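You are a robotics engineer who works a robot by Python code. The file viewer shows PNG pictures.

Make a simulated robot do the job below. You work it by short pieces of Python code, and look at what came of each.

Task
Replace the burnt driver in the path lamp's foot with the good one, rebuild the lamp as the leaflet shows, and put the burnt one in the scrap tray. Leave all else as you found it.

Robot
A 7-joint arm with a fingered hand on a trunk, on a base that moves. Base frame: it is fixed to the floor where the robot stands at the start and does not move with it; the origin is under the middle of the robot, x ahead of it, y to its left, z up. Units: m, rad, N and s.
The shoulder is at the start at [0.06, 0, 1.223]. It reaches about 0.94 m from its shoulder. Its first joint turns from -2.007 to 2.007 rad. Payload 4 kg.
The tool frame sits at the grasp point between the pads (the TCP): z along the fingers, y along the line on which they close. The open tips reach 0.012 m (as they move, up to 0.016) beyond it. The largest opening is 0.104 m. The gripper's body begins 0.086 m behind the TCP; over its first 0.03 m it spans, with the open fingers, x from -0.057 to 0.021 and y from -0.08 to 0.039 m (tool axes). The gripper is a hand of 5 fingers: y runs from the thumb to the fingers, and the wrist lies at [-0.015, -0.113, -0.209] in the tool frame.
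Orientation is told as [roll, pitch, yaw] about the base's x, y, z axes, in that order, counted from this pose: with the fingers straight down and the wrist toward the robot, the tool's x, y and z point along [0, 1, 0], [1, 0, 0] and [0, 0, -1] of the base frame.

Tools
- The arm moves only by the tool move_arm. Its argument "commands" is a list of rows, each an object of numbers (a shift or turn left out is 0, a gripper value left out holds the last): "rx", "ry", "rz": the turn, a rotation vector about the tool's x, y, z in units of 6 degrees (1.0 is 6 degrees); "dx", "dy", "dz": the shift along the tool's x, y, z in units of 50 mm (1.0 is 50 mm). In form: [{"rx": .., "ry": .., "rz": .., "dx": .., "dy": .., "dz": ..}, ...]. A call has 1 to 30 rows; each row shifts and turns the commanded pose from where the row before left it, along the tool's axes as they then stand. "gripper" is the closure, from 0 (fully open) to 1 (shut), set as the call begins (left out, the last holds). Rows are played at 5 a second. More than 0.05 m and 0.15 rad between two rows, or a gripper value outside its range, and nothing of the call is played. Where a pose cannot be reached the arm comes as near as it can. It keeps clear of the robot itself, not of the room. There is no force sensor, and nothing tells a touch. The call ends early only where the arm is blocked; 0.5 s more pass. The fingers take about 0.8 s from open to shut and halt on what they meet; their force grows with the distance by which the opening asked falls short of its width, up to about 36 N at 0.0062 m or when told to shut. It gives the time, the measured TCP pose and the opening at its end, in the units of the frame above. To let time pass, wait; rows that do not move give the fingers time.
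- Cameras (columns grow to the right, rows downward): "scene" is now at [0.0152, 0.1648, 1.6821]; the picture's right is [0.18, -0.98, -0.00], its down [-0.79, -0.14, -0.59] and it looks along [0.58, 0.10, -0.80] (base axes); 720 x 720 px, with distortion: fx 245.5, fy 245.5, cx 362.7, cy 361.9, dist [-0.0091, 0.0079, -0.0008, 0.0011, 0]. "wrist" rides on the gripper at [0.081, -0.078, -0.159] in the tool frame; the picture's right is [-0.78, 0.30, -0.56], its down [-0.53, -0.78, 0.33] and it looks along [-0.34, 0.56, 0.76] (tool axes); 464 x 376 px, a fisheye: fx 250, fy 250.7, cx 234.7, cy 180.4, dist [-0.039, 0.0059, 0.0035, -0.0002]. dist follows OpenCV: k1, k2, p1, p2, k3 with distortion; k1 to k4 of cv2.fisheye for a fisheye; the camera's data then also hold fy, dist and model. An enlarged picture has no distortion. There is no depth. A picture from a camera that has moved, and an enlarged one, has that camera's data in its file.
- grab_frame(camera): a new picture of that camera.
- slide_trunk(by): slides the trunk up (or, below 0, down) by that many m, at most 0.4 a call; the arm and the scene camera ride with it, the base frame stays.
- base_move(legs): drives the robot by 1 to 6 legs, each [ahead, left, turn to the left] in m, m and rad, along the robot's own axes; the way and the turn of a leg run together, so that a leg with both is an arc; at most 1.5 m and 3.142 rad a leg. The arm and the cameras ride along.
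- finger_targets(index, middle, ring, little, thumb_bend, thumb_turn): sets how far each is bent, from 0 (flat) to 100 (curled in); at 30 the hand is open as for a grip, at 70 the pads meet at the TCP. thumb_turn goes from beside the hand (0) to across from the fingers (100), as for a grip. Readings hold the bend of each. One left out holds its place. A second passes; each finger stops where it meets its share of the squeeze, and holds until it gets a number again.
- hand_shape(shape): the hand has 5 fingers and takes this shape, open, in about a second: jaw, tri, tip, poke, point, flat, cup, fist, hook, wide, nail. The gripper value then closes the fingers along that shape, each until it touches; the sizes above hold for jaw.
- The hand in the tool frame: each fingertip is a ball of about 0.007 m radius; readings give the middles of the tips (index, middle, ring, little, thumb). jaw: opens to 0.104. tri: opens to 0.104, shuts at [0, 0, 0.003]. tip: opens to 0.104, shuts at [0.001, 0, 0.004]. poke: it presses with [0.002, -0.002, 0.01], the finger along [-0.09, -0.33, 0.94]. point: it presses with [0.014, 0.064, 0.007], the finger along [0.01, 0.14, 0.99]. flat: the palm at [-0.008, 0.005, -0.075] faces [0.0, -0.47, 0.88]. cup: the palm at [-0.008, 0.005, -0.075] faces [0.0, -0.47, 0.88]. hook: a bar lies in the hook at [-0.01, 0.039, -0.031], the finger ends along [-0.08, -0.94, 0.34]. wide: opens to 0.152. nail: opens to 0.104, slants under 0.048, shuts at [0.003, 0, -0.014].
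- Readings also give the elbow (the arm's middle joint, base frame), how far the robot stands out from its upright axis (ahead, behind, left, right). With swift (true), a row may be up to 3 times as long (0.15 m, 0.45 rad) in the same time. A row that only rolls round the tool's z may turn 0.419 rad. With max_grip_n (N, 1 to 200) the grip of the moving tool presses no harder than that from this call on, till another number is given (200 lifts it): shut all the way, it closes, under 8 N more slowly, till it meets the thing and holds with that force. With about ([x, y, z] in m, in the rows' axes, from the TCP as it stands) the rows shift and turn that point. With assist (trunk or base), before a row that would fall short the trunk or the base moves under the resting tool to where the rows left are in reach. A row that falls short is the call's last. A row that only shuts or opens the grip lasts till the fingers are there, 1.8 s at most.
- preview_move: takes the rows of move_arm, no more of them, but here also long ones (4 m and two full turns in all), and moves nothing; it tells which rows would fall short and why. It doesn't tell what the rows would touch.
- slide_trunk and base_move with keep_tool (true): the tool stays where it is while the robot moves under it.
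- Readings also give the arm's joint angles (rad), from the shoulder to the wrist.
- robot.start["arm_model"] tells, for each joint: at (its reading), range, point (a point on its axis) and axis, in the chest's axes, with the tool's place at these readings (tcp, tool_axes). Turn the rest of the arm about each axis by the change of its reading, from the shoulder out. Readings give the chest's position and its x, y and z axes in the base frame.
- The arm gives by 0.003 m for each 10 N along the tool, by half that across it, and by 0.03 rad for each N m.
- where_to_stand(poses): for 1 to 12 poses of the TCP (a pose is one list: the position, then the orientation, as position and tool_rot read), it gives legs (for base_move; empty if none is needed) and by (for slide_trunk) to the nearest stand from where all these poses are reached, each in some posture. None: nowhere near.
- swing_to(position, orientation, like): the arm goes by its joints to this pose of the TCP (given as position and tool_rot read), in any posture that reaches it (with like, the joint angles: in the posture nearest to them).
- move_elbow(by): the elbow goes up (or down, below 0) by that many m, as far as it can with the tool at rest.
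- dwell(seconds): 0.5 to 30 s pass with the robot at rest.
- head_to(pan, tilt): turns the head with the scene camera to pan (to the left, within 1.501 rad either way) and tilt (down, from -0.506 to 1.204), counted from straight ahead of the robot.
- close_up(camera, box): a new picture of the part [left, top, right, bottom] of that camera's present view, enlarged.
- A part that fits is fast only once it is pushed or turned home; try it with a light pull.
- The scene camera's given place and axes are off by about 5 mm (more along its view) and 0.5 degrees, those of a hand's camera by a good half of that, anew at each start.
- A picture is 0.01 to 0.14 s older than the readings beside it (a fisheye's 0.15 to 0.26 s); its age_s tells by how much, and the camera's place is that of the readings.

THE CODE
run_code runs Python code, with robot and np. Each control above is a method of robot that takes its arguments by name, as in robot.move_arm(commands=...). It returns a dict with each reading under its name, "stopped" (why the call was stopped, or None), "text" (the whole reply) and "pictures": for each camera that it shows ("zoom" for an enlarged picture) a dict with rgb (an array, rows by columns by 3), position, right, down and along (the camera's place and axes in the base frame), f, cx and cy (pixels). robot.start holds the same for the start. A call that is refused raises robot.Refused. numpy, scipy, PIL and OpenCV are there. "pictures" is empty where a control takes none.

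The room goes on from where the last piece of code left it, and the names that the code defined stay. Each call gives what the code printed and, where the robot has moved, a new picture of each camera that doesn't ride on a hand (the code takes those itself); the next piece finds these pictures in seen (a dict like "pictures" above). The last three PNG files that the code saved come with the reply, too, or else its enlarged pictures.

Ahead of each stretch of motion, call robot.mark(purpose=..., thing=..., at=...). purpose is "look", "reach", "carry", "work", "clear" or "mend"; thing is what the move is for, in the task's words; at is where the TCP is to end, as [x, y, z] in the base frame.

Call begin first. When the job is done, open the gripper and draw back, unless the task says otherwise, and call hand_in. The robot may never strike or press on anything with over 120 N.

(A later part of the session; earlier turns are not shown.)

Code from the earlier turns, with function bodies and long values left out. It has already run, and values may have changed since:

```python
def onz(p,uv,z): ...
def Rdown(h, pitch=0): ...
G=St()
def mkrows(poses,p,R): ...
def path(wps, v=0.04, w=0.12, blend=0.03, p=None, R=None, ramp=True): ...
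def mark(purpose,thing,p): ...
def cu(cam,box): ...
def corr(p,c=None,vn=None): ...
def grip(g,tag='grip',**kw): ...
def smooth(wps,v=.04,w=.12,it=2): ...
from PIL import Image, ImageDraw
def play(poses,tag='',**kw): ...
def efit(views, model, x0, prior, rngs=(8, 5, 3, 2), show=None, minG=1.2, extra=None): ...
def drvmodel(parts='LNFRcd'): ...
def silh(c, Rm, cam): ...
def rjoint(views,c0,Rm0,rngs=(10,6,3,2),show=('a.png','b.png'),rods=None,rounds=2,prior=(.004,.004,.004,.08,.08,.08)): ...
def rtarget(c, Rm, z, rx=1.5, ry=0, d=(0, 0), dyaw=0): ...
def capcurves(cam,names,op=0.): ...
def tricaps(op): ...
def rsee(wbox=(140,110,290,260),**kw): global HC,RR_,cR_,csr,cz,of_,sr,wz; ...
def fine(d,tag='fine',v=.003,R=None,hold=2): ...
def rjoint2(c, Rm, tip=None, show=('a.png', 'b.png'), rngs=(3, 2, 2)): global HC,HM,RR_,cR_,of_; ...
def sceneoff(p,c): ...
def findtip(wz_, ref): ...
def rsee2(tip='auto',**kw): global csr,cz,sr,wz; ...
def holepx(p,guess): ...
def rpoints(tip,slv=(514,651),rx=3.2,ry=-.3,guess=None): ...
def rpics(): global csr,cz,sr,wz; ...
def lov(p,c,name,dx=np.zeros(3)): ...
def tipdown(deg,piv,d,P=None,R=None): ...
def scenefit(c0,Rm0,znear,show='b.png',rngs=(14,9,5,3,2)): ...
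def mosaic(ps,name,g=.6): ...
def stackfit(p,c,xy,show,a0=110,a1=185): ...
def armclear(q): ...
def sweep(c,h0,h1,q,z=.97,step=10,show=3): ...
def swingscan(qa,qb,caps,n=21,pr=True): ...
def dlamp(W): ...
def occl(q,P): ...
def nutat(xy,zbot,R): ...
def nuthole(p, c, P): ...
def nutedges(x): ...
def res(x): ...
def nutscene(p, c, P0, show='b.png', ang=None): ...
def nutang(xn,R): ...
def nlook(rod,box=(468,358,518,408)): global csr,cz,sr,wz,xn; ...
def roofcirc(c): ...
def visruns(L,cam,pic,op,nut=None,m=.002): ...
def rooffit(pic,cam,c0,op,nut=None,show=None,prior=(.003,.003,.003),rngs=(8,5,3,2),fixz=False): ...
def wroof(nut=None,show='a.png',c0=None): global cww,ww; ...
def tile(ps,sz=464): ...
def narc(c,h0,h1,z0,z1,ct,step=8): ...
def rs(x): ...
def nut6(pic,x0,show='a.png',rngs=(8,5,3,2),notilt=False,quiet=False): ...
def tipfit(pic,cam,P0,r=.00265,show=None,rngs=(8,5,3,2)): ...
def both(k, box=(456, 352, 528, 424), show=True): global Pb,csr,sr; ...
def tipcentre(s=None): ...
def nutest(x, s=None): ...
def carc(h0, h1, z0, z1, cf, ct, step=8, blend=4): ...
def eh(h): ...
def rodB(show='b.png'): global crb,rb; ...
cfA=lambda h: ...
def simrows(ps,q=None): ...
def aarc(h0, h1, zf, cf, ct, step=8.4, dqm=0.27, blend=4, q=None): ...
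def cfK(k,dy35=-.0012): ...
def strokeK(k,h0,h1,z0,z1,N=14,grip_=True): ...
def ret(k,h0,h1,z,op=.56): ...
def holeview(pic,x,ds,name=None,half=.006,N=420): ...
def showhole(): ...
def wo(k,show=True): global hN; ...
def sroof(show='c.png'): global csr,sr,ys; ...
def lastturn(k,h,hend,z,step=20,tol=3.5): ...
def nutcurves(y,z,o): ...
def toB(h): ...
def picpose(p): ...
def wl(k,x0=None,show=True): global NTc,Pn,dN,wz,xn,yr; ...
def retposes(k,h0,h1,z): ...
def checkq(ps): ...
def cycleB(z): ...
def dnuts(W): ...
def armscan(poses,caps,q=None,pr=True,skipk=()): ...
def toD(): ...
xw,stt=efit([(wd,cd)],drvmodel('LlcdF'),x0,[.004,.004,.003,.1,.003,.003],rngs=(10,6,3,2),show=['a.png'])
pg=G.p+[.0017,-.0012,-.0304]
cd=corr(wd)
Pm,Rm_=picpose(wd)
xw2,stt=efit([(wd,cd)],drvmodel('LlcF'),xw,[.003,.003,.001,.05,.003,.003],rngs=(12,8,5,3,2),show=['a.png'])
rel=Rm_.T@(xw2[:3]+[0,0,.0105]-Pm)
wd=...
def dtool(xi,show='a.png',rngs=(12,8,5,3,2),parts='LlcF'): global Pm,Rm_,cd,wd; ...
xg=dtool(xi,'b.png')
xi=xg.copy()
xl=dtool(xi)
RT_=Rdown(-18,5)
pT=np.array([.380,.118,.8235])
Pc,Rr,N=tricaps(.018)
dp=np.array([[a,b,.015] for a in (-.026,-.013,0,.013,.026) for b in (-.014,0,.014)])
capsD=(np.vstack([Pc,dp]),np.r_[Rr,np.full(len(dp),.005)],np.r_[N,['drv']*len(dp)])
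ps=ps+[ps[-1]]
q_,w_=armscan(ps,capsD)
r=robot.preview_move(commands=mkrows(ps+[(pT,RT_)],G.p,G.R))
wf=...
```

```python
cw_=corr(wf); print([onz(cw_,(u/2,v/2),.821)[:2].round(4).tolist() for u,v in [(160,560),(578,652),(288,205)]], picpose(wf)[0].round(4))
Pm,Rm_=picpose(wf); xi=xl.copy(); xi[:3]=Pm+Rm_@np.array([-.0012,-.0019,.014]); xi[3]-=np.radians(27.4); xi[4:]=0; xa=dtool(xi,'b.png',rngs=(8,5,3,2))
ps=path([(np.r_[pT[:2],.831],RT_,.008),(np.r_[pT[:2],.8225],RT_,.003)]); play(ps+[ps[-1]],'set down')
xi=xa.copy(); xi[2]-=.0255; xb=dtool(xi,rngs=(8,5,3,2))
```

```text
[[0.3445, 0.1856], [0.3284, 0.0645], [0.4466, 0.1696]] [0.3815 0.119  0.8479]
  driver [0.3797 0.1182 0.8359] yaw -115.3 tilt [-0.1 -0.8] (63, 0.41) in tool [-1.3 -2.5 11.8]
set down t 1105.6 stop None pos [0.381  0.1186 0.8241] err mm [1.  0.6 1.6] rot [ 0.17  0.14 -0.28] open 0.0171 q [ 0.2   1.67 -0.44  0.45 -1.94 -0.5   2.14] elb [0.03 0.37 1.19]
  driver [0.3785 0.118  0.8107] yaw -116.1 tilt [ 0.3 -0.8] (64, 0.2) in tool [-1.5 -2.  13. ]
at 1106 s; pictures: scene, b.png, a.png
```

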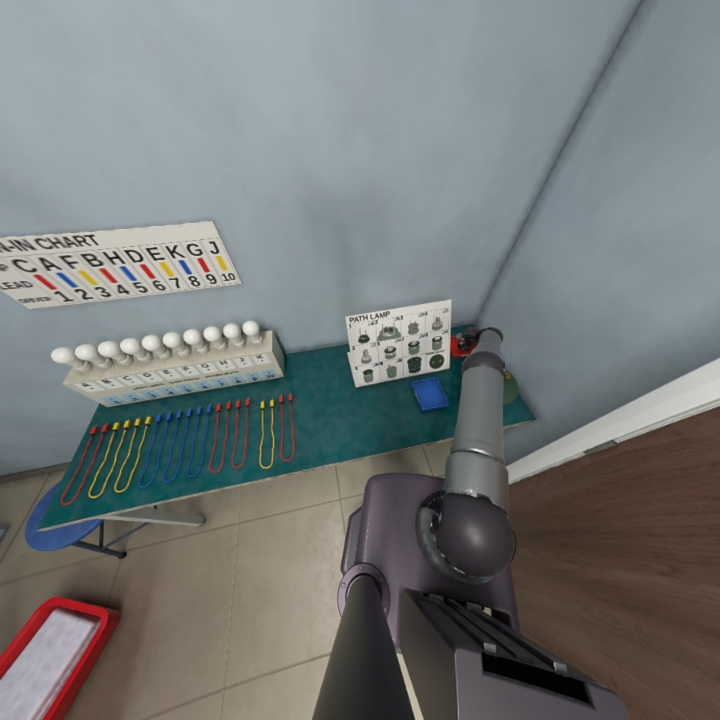

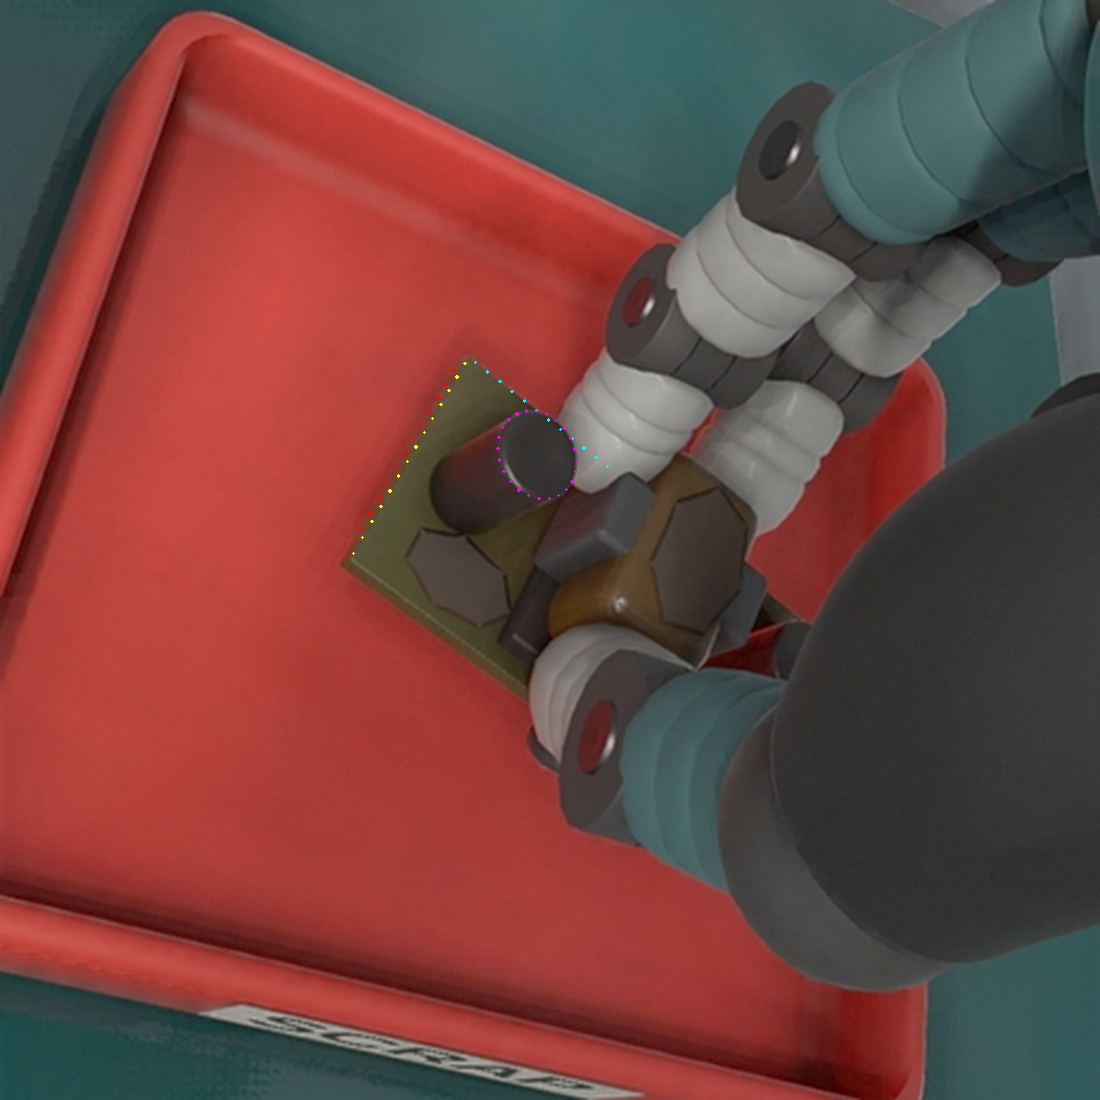

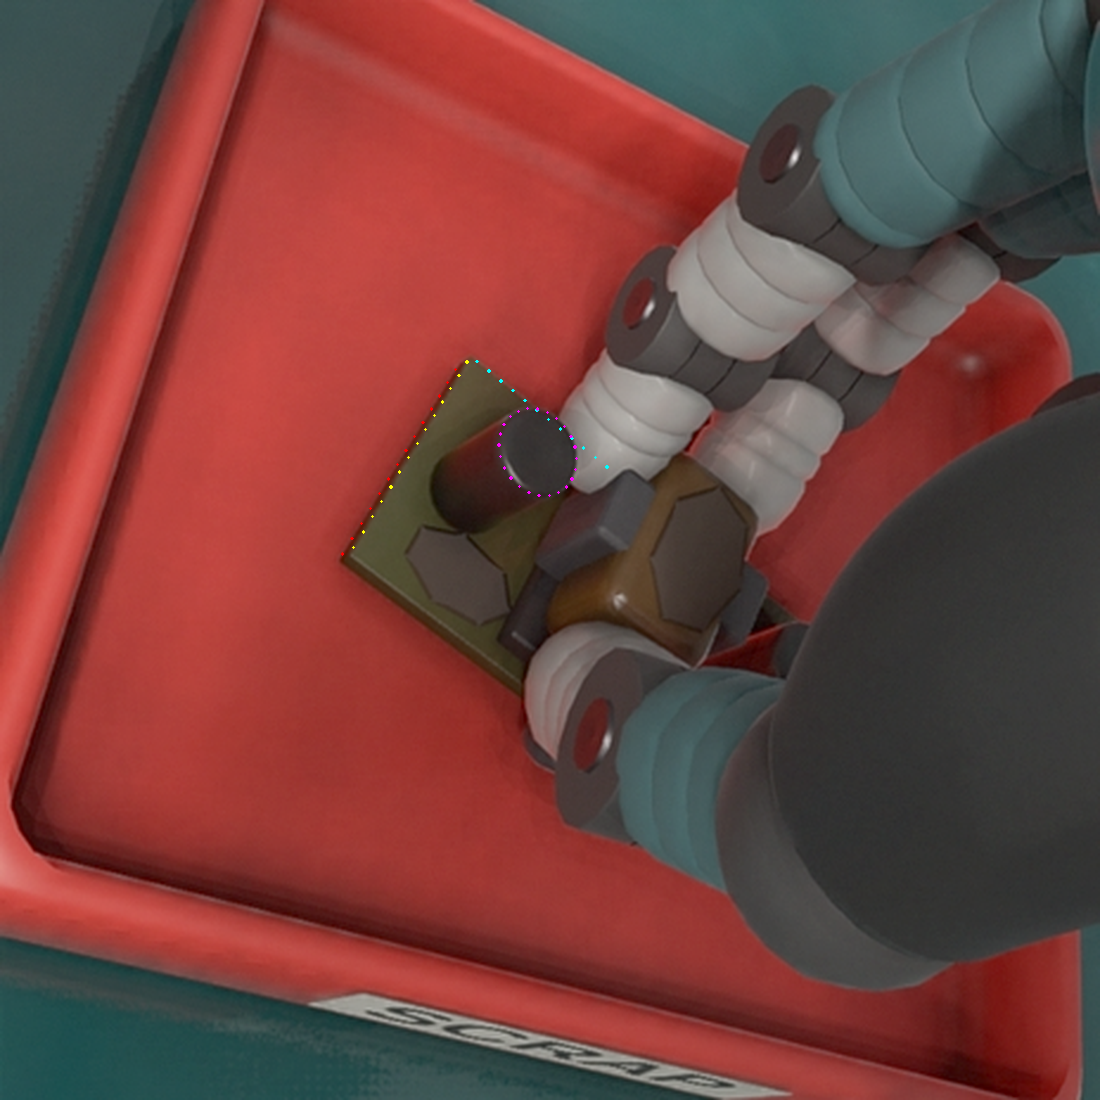

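```python
p0=G.p-[0,0,.0008]; mark('clear','burnt driver',p0+[-.008,0,.07])
ps=[(p0,G.R)]*3+path([(p0+[0,0,.02],G.R,.008),(p0+[-.008,0,.07],G.R,.02)],p=p0)
play(ps,'release',gripper=.62)
wf=cu('wrist',[110,100,350,340]); Image.fromarray(wf['rgb']).resize((928,928),Image.LANCZOS).save('a.png')
for pe,h in (([.13,.42,1.08],0),([.10,.52,1.08],5),([.08,.58,1.06],5)):
    ps=smooth([([.32,.125,1.0],Rdown(-15,5)),([.21,.24,1.07],Rdown(-8,5)),(pe,Rdown(h,5))],v=.045,w=.12); q_,w_=armscan(ps,tricaps(.1)); print(len(ps),occl(q_,np.array([.38,.118,.81])),occl(q_,np.array([.118,.176,.95])),occl(q_,np.array([.08,.24,.83])))
```

```text
release t 1109.2 stop None pos [0.3709 0.1182 0.8922] err mm [-1.1  0.2  0.5] rot [ 0.24 -0.   -0.15] open 0.0404 q [ 0.16  1.46 -0.43  0.69 -1.89 -0.53  2.04] elb [0.04 0.37 1.26]
  ik 0.0001 dq 0.17 q [-0.    0.27 -0.18  2.24 -1.49 -0.4   1.09] el [-0.17  0.52  1.56] {}
12 (-10, np.str_('palm')) (-13, np.str_('wrist')) (16, np.str_('upper'))
  ik 0.0001 dq 0.16 q [-0.19  0.12 -0.08  2.43 -1.16 -0.28  0.87] el [-0.21  0.55  1.57] {}
15 (19, np.str_('fore')) (-36, np.str_('fore')) (-7, np.str_('fore'))
  ik 0.0003 dq 0.25 q [-0.59  0.14 -0.24  2.53 -0.4  -0.27  0.32] el [-0.21  0.57  1.57] {}
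16 (25, np.str_('fore')) (-20, np.str_('fore')) (-38, np.str_('fore'))
at 1109 s; pictures: scene, a.png
```

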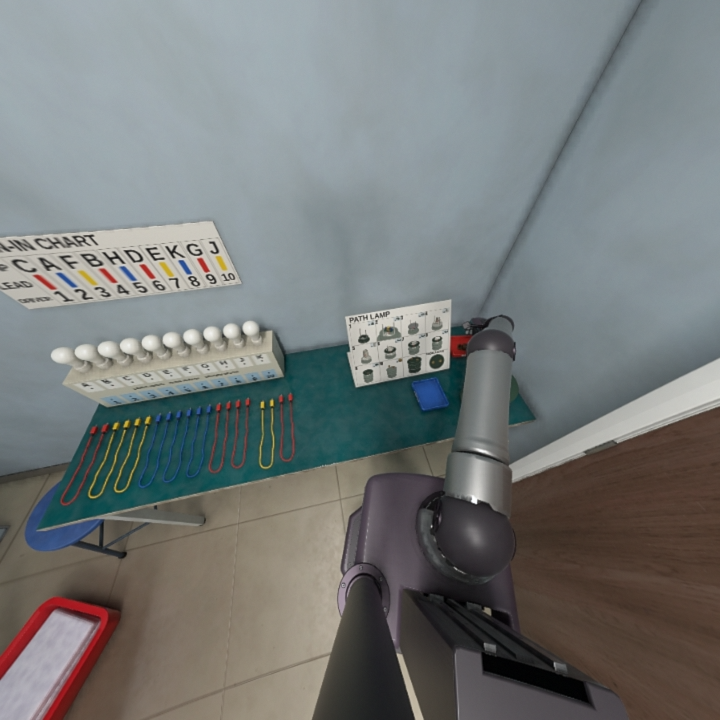

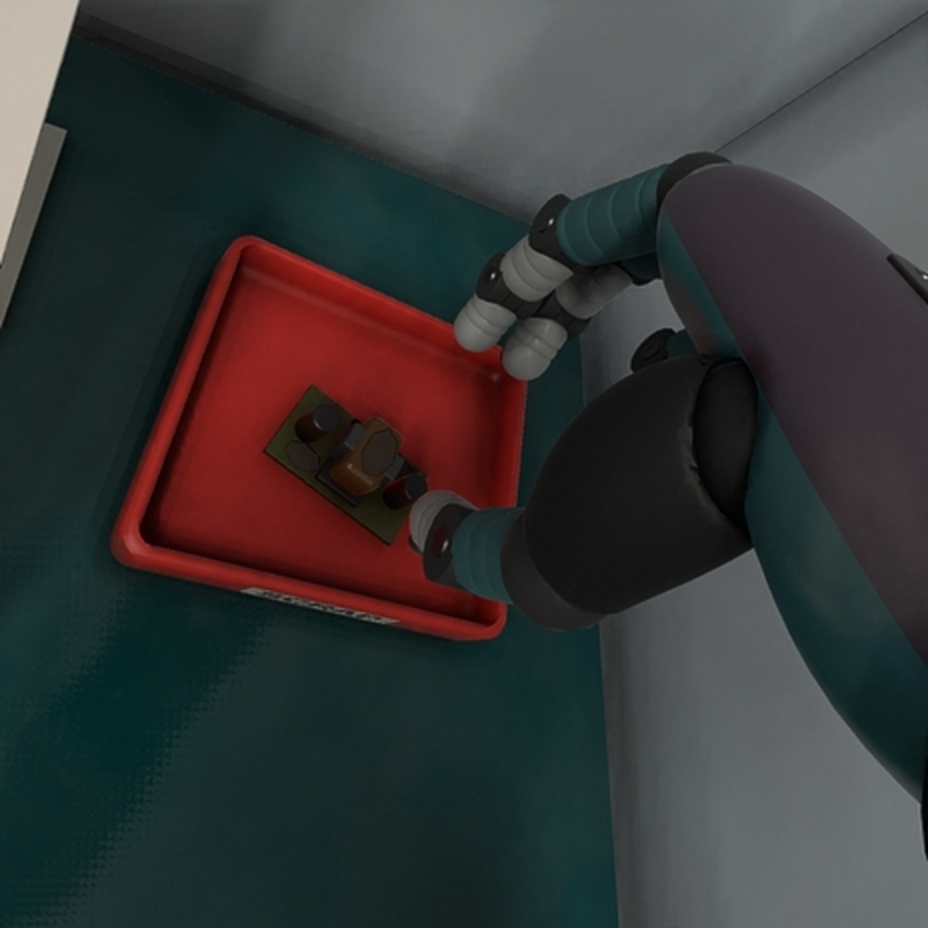

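```python
best=None
for pe,h in (([.12,.55,.97],0),([.12,.60,.95],0),([.12,.62,.93],0),([.12,.66,.95],-5)):
    ps=smooth([([.32,.125,.99],Rdown(-15,5)),([.21,.24,1.04],Rdown(-8,5)),([.14,.42,1.02],Rdown(-3,5)),(pe,Rdown(h,5))],v=.045,w=.12); q_,w_=armscan(ps,tricaps(.1))
    oc=[occl(q_,np.array(P_))[0] for P_ in ([.38,.118,.81],[.118,.176,.95],[.08,.24,.83],[.13,.25,.94])]; print(pe,len(ps),oc)
    if best is None and min(oc)>5 and min(w_[k][0] for k in ('leaf','lamp','nuts','wall','scrap'))>30: best=(pe,ps)
print(best[0] if best else None)
if best:
    mark('clear','burnt driver',best[0]); play(best[1],'draw back',gripper=0.0)
    sL=cu('scene',[456,352,528,424]); sT=cu('scene',[440,322,492,374]); sA=cu('scene',[330,285,550,505])
    Image.fromarray(sL['rgb']).resize((1000,1000),Image.LANCZOS).save('a.png'); Image.fromarray(sT['rgb']).save('b.png'); Image.fromarray(sA['rgb']).resize((1100,1100),Image.LANCZOS).save('c.png')
```

```text
ik 0.0001 dq 0.21 q [-0.59  0.61 -0.32  2.4  -0.3  -0.62  0.33] el [-0.06  0.6   1.51] {'lamp': (53.1, 'ttip', 3)}
[0.12, 0.55, 0.97] 15 [-45, -17, -43, -39]
  ik 0.0001 dq 0.22 q [-0.79  0.7  -0.31  2.39 -0.06 -0.64  0.3 ] el [-0.05  0.65  1.49] {'lamp': (53.1, 'ttip', 3)}
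[0.12, 0.6, 0.95] 16 [-1, 20, -11, -2]
  ik 0.0001 dq 0.22 q [-0.85  0.78 -0.28  2.36  0.04 -0.68  0.3 ] el [-0.04  0.67  1.47] {'lamp': (53.1, 'ttip', 3)}
[0.12, 0.62, 0.93] 17 [25, 43, 8, 20]
  ik 0.0001 dq 0.24 q [-1.12  0.72 -0.38  2.34  0.31 -0.52  0.3 ] el [-0.09  0.71  1.49] {'lamp': (53.2, 'ttip', 3)}
[0.12, 0.66, 0.95] 18 [47, 59, 27, 41]
[0.12, 0.62, 0.93]
draw back t 1113.1 stop None pos [0.1204 0.6199 0.9291] err mm [ 0.4 -0.1 -0.9] rot [ 0.06  0.02 -0.18] open 0.0974 q [-0.75  0.77 -0.18  2.36  0.1  -0.69  0.18] elb [-0.03  0.64  1.48]
at 1115 s; pictures: scene, a.png, b.png, c.png
```

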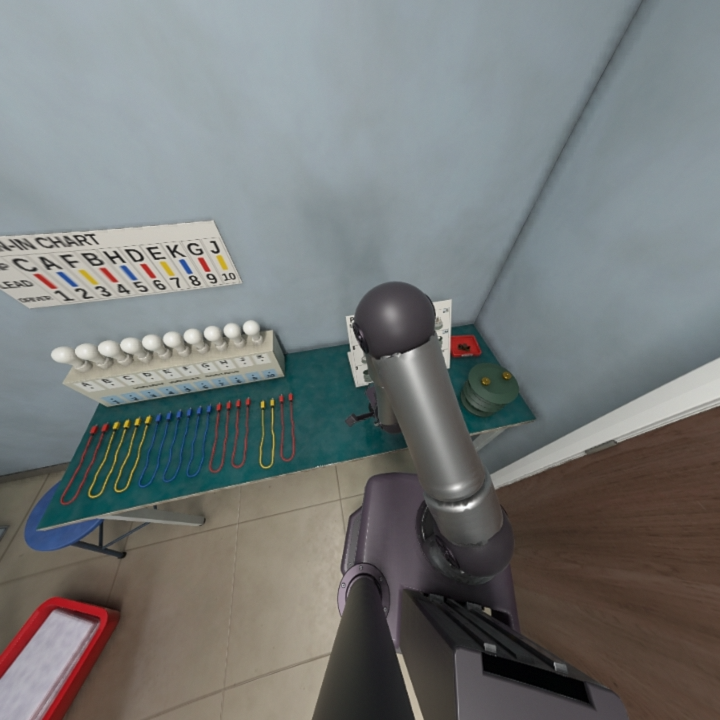

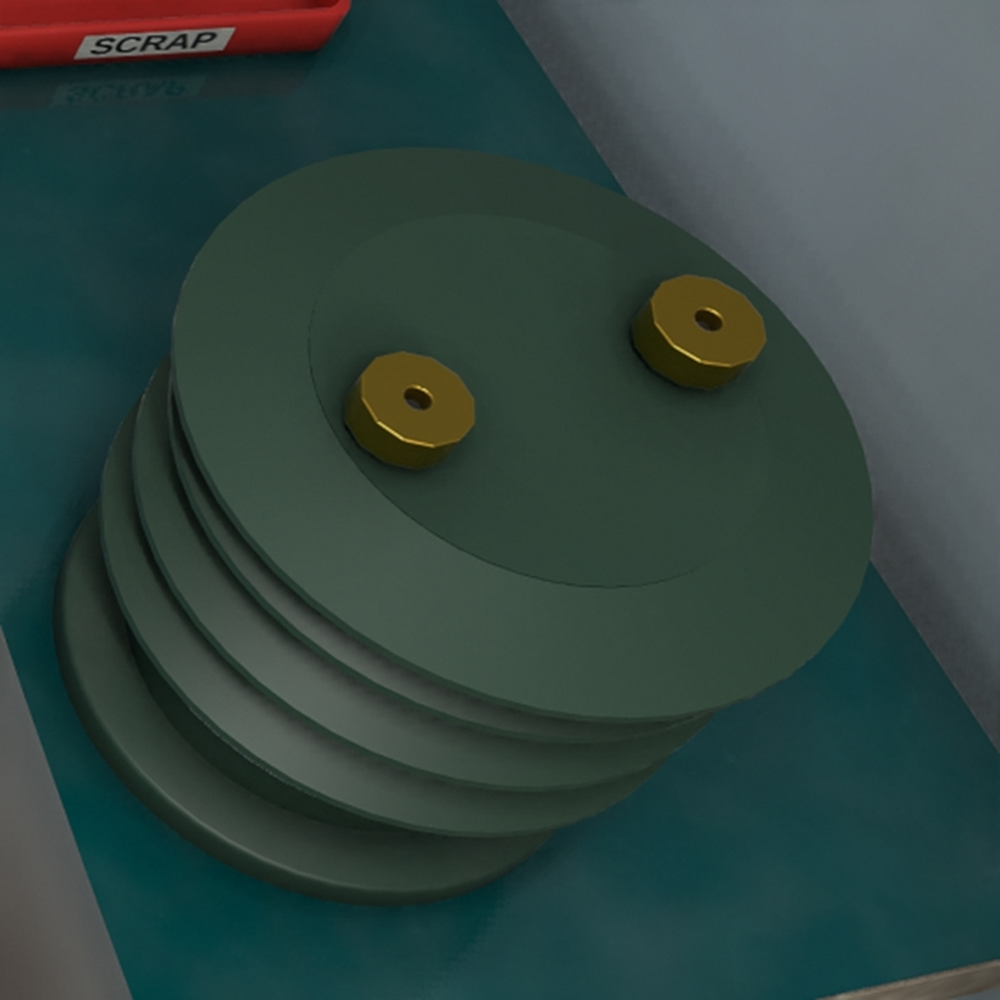

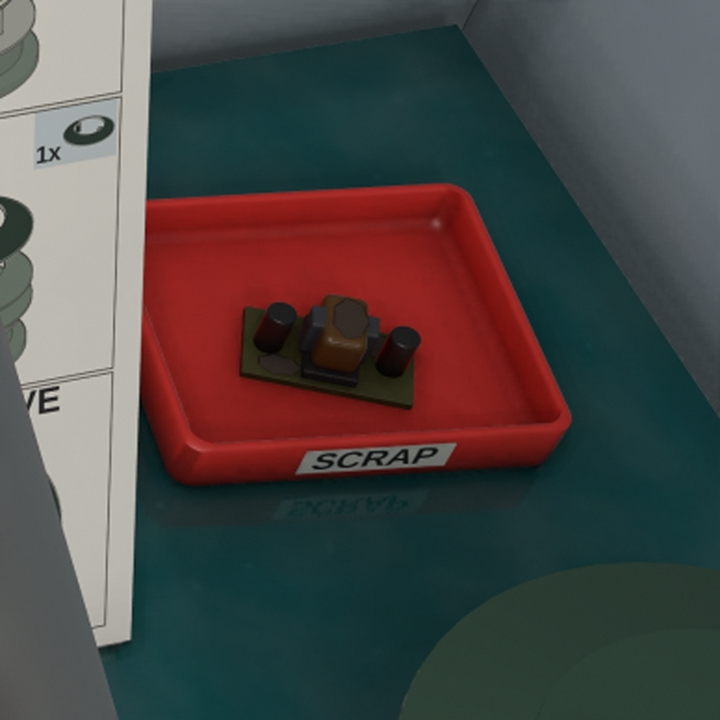

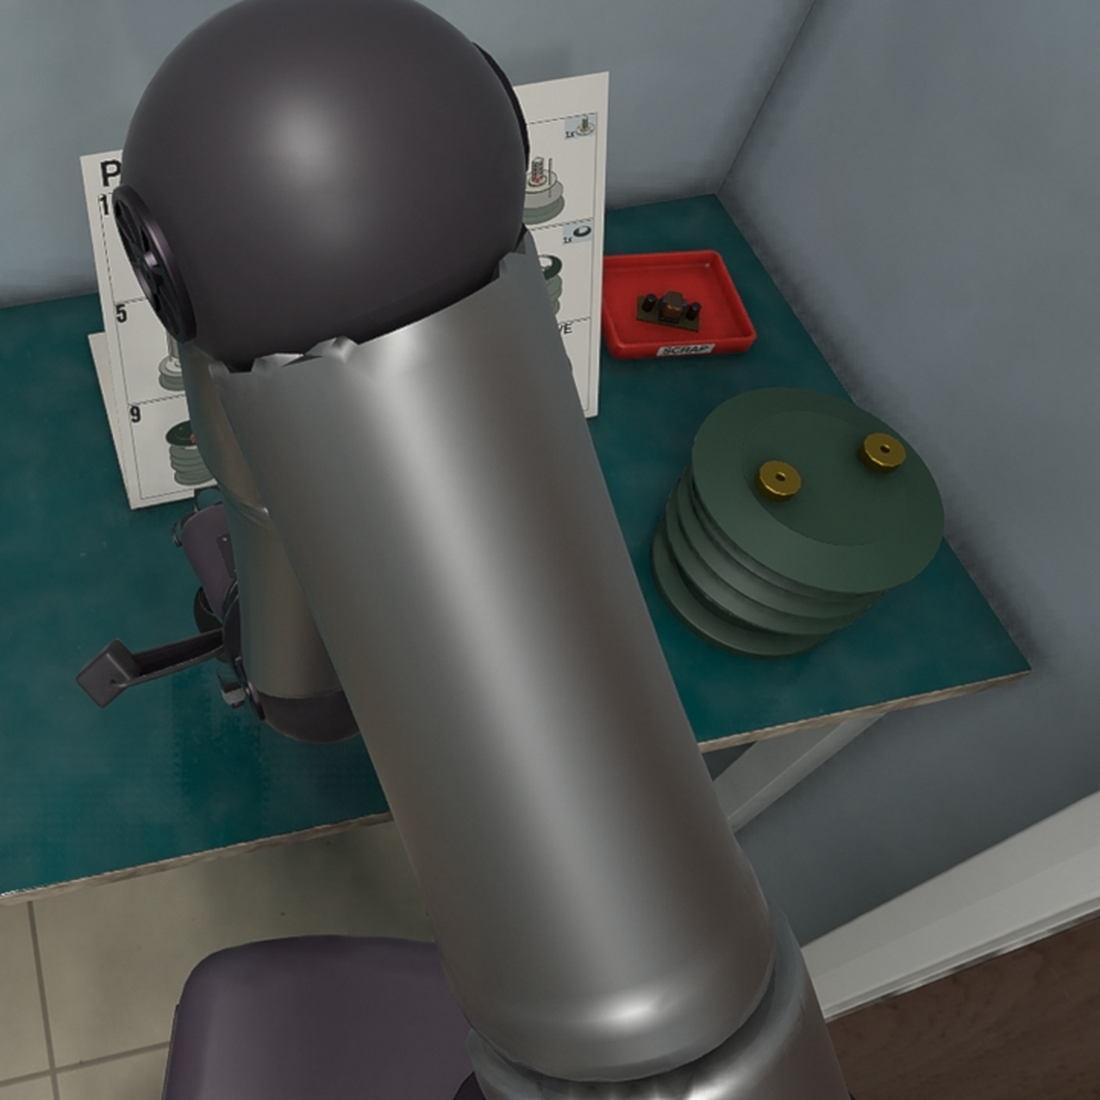

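```python
r = robot.grab_frame(camera="scene")
from PIL import Image
p = r["pictures"]["scene"]
Image.fromarray(np.asarray(p["rgb"]).astype(np.uint8)).save("/tmp/final_scene.png")
print(r["text"][:1200])
z = robot.close_up(camera="scene", box=[220,200,520,500])
Image.fromarray(np.asarray(z["pictures"]["zoom"]["rgb"]).astype(np.uint8)).save("/tmp/final_zoom.png")
```

```text
taken
at 1118 s; pictures: final_scene.png, final_zoom.png
```

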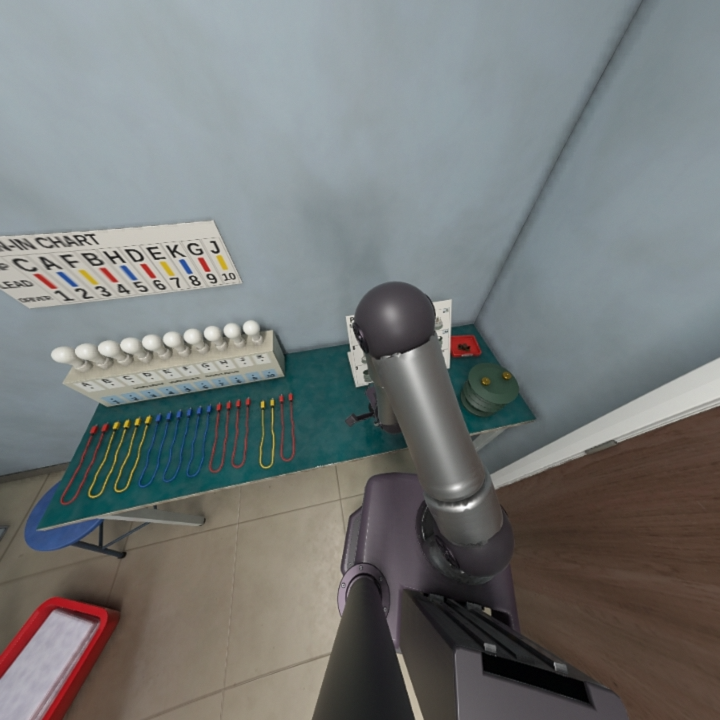

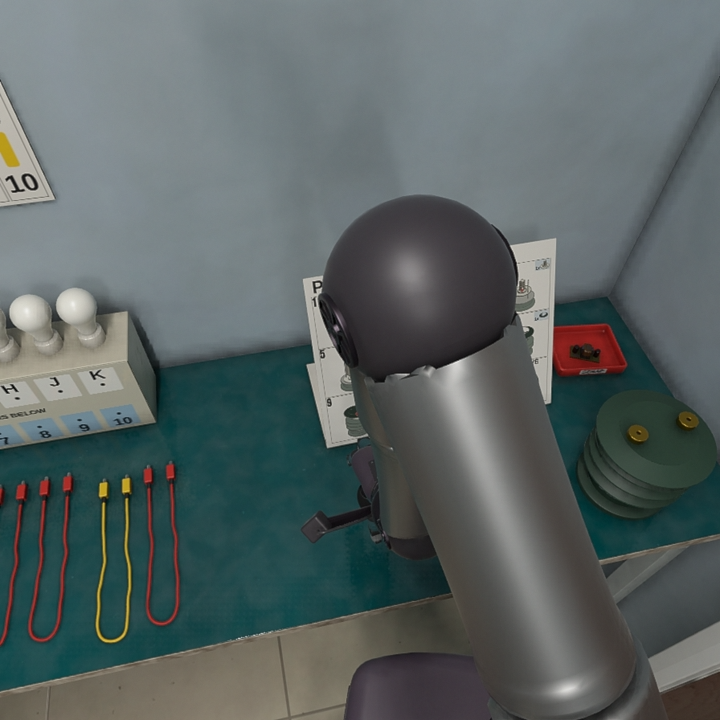

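Request:
hand_in()

```text
Handed in.
```

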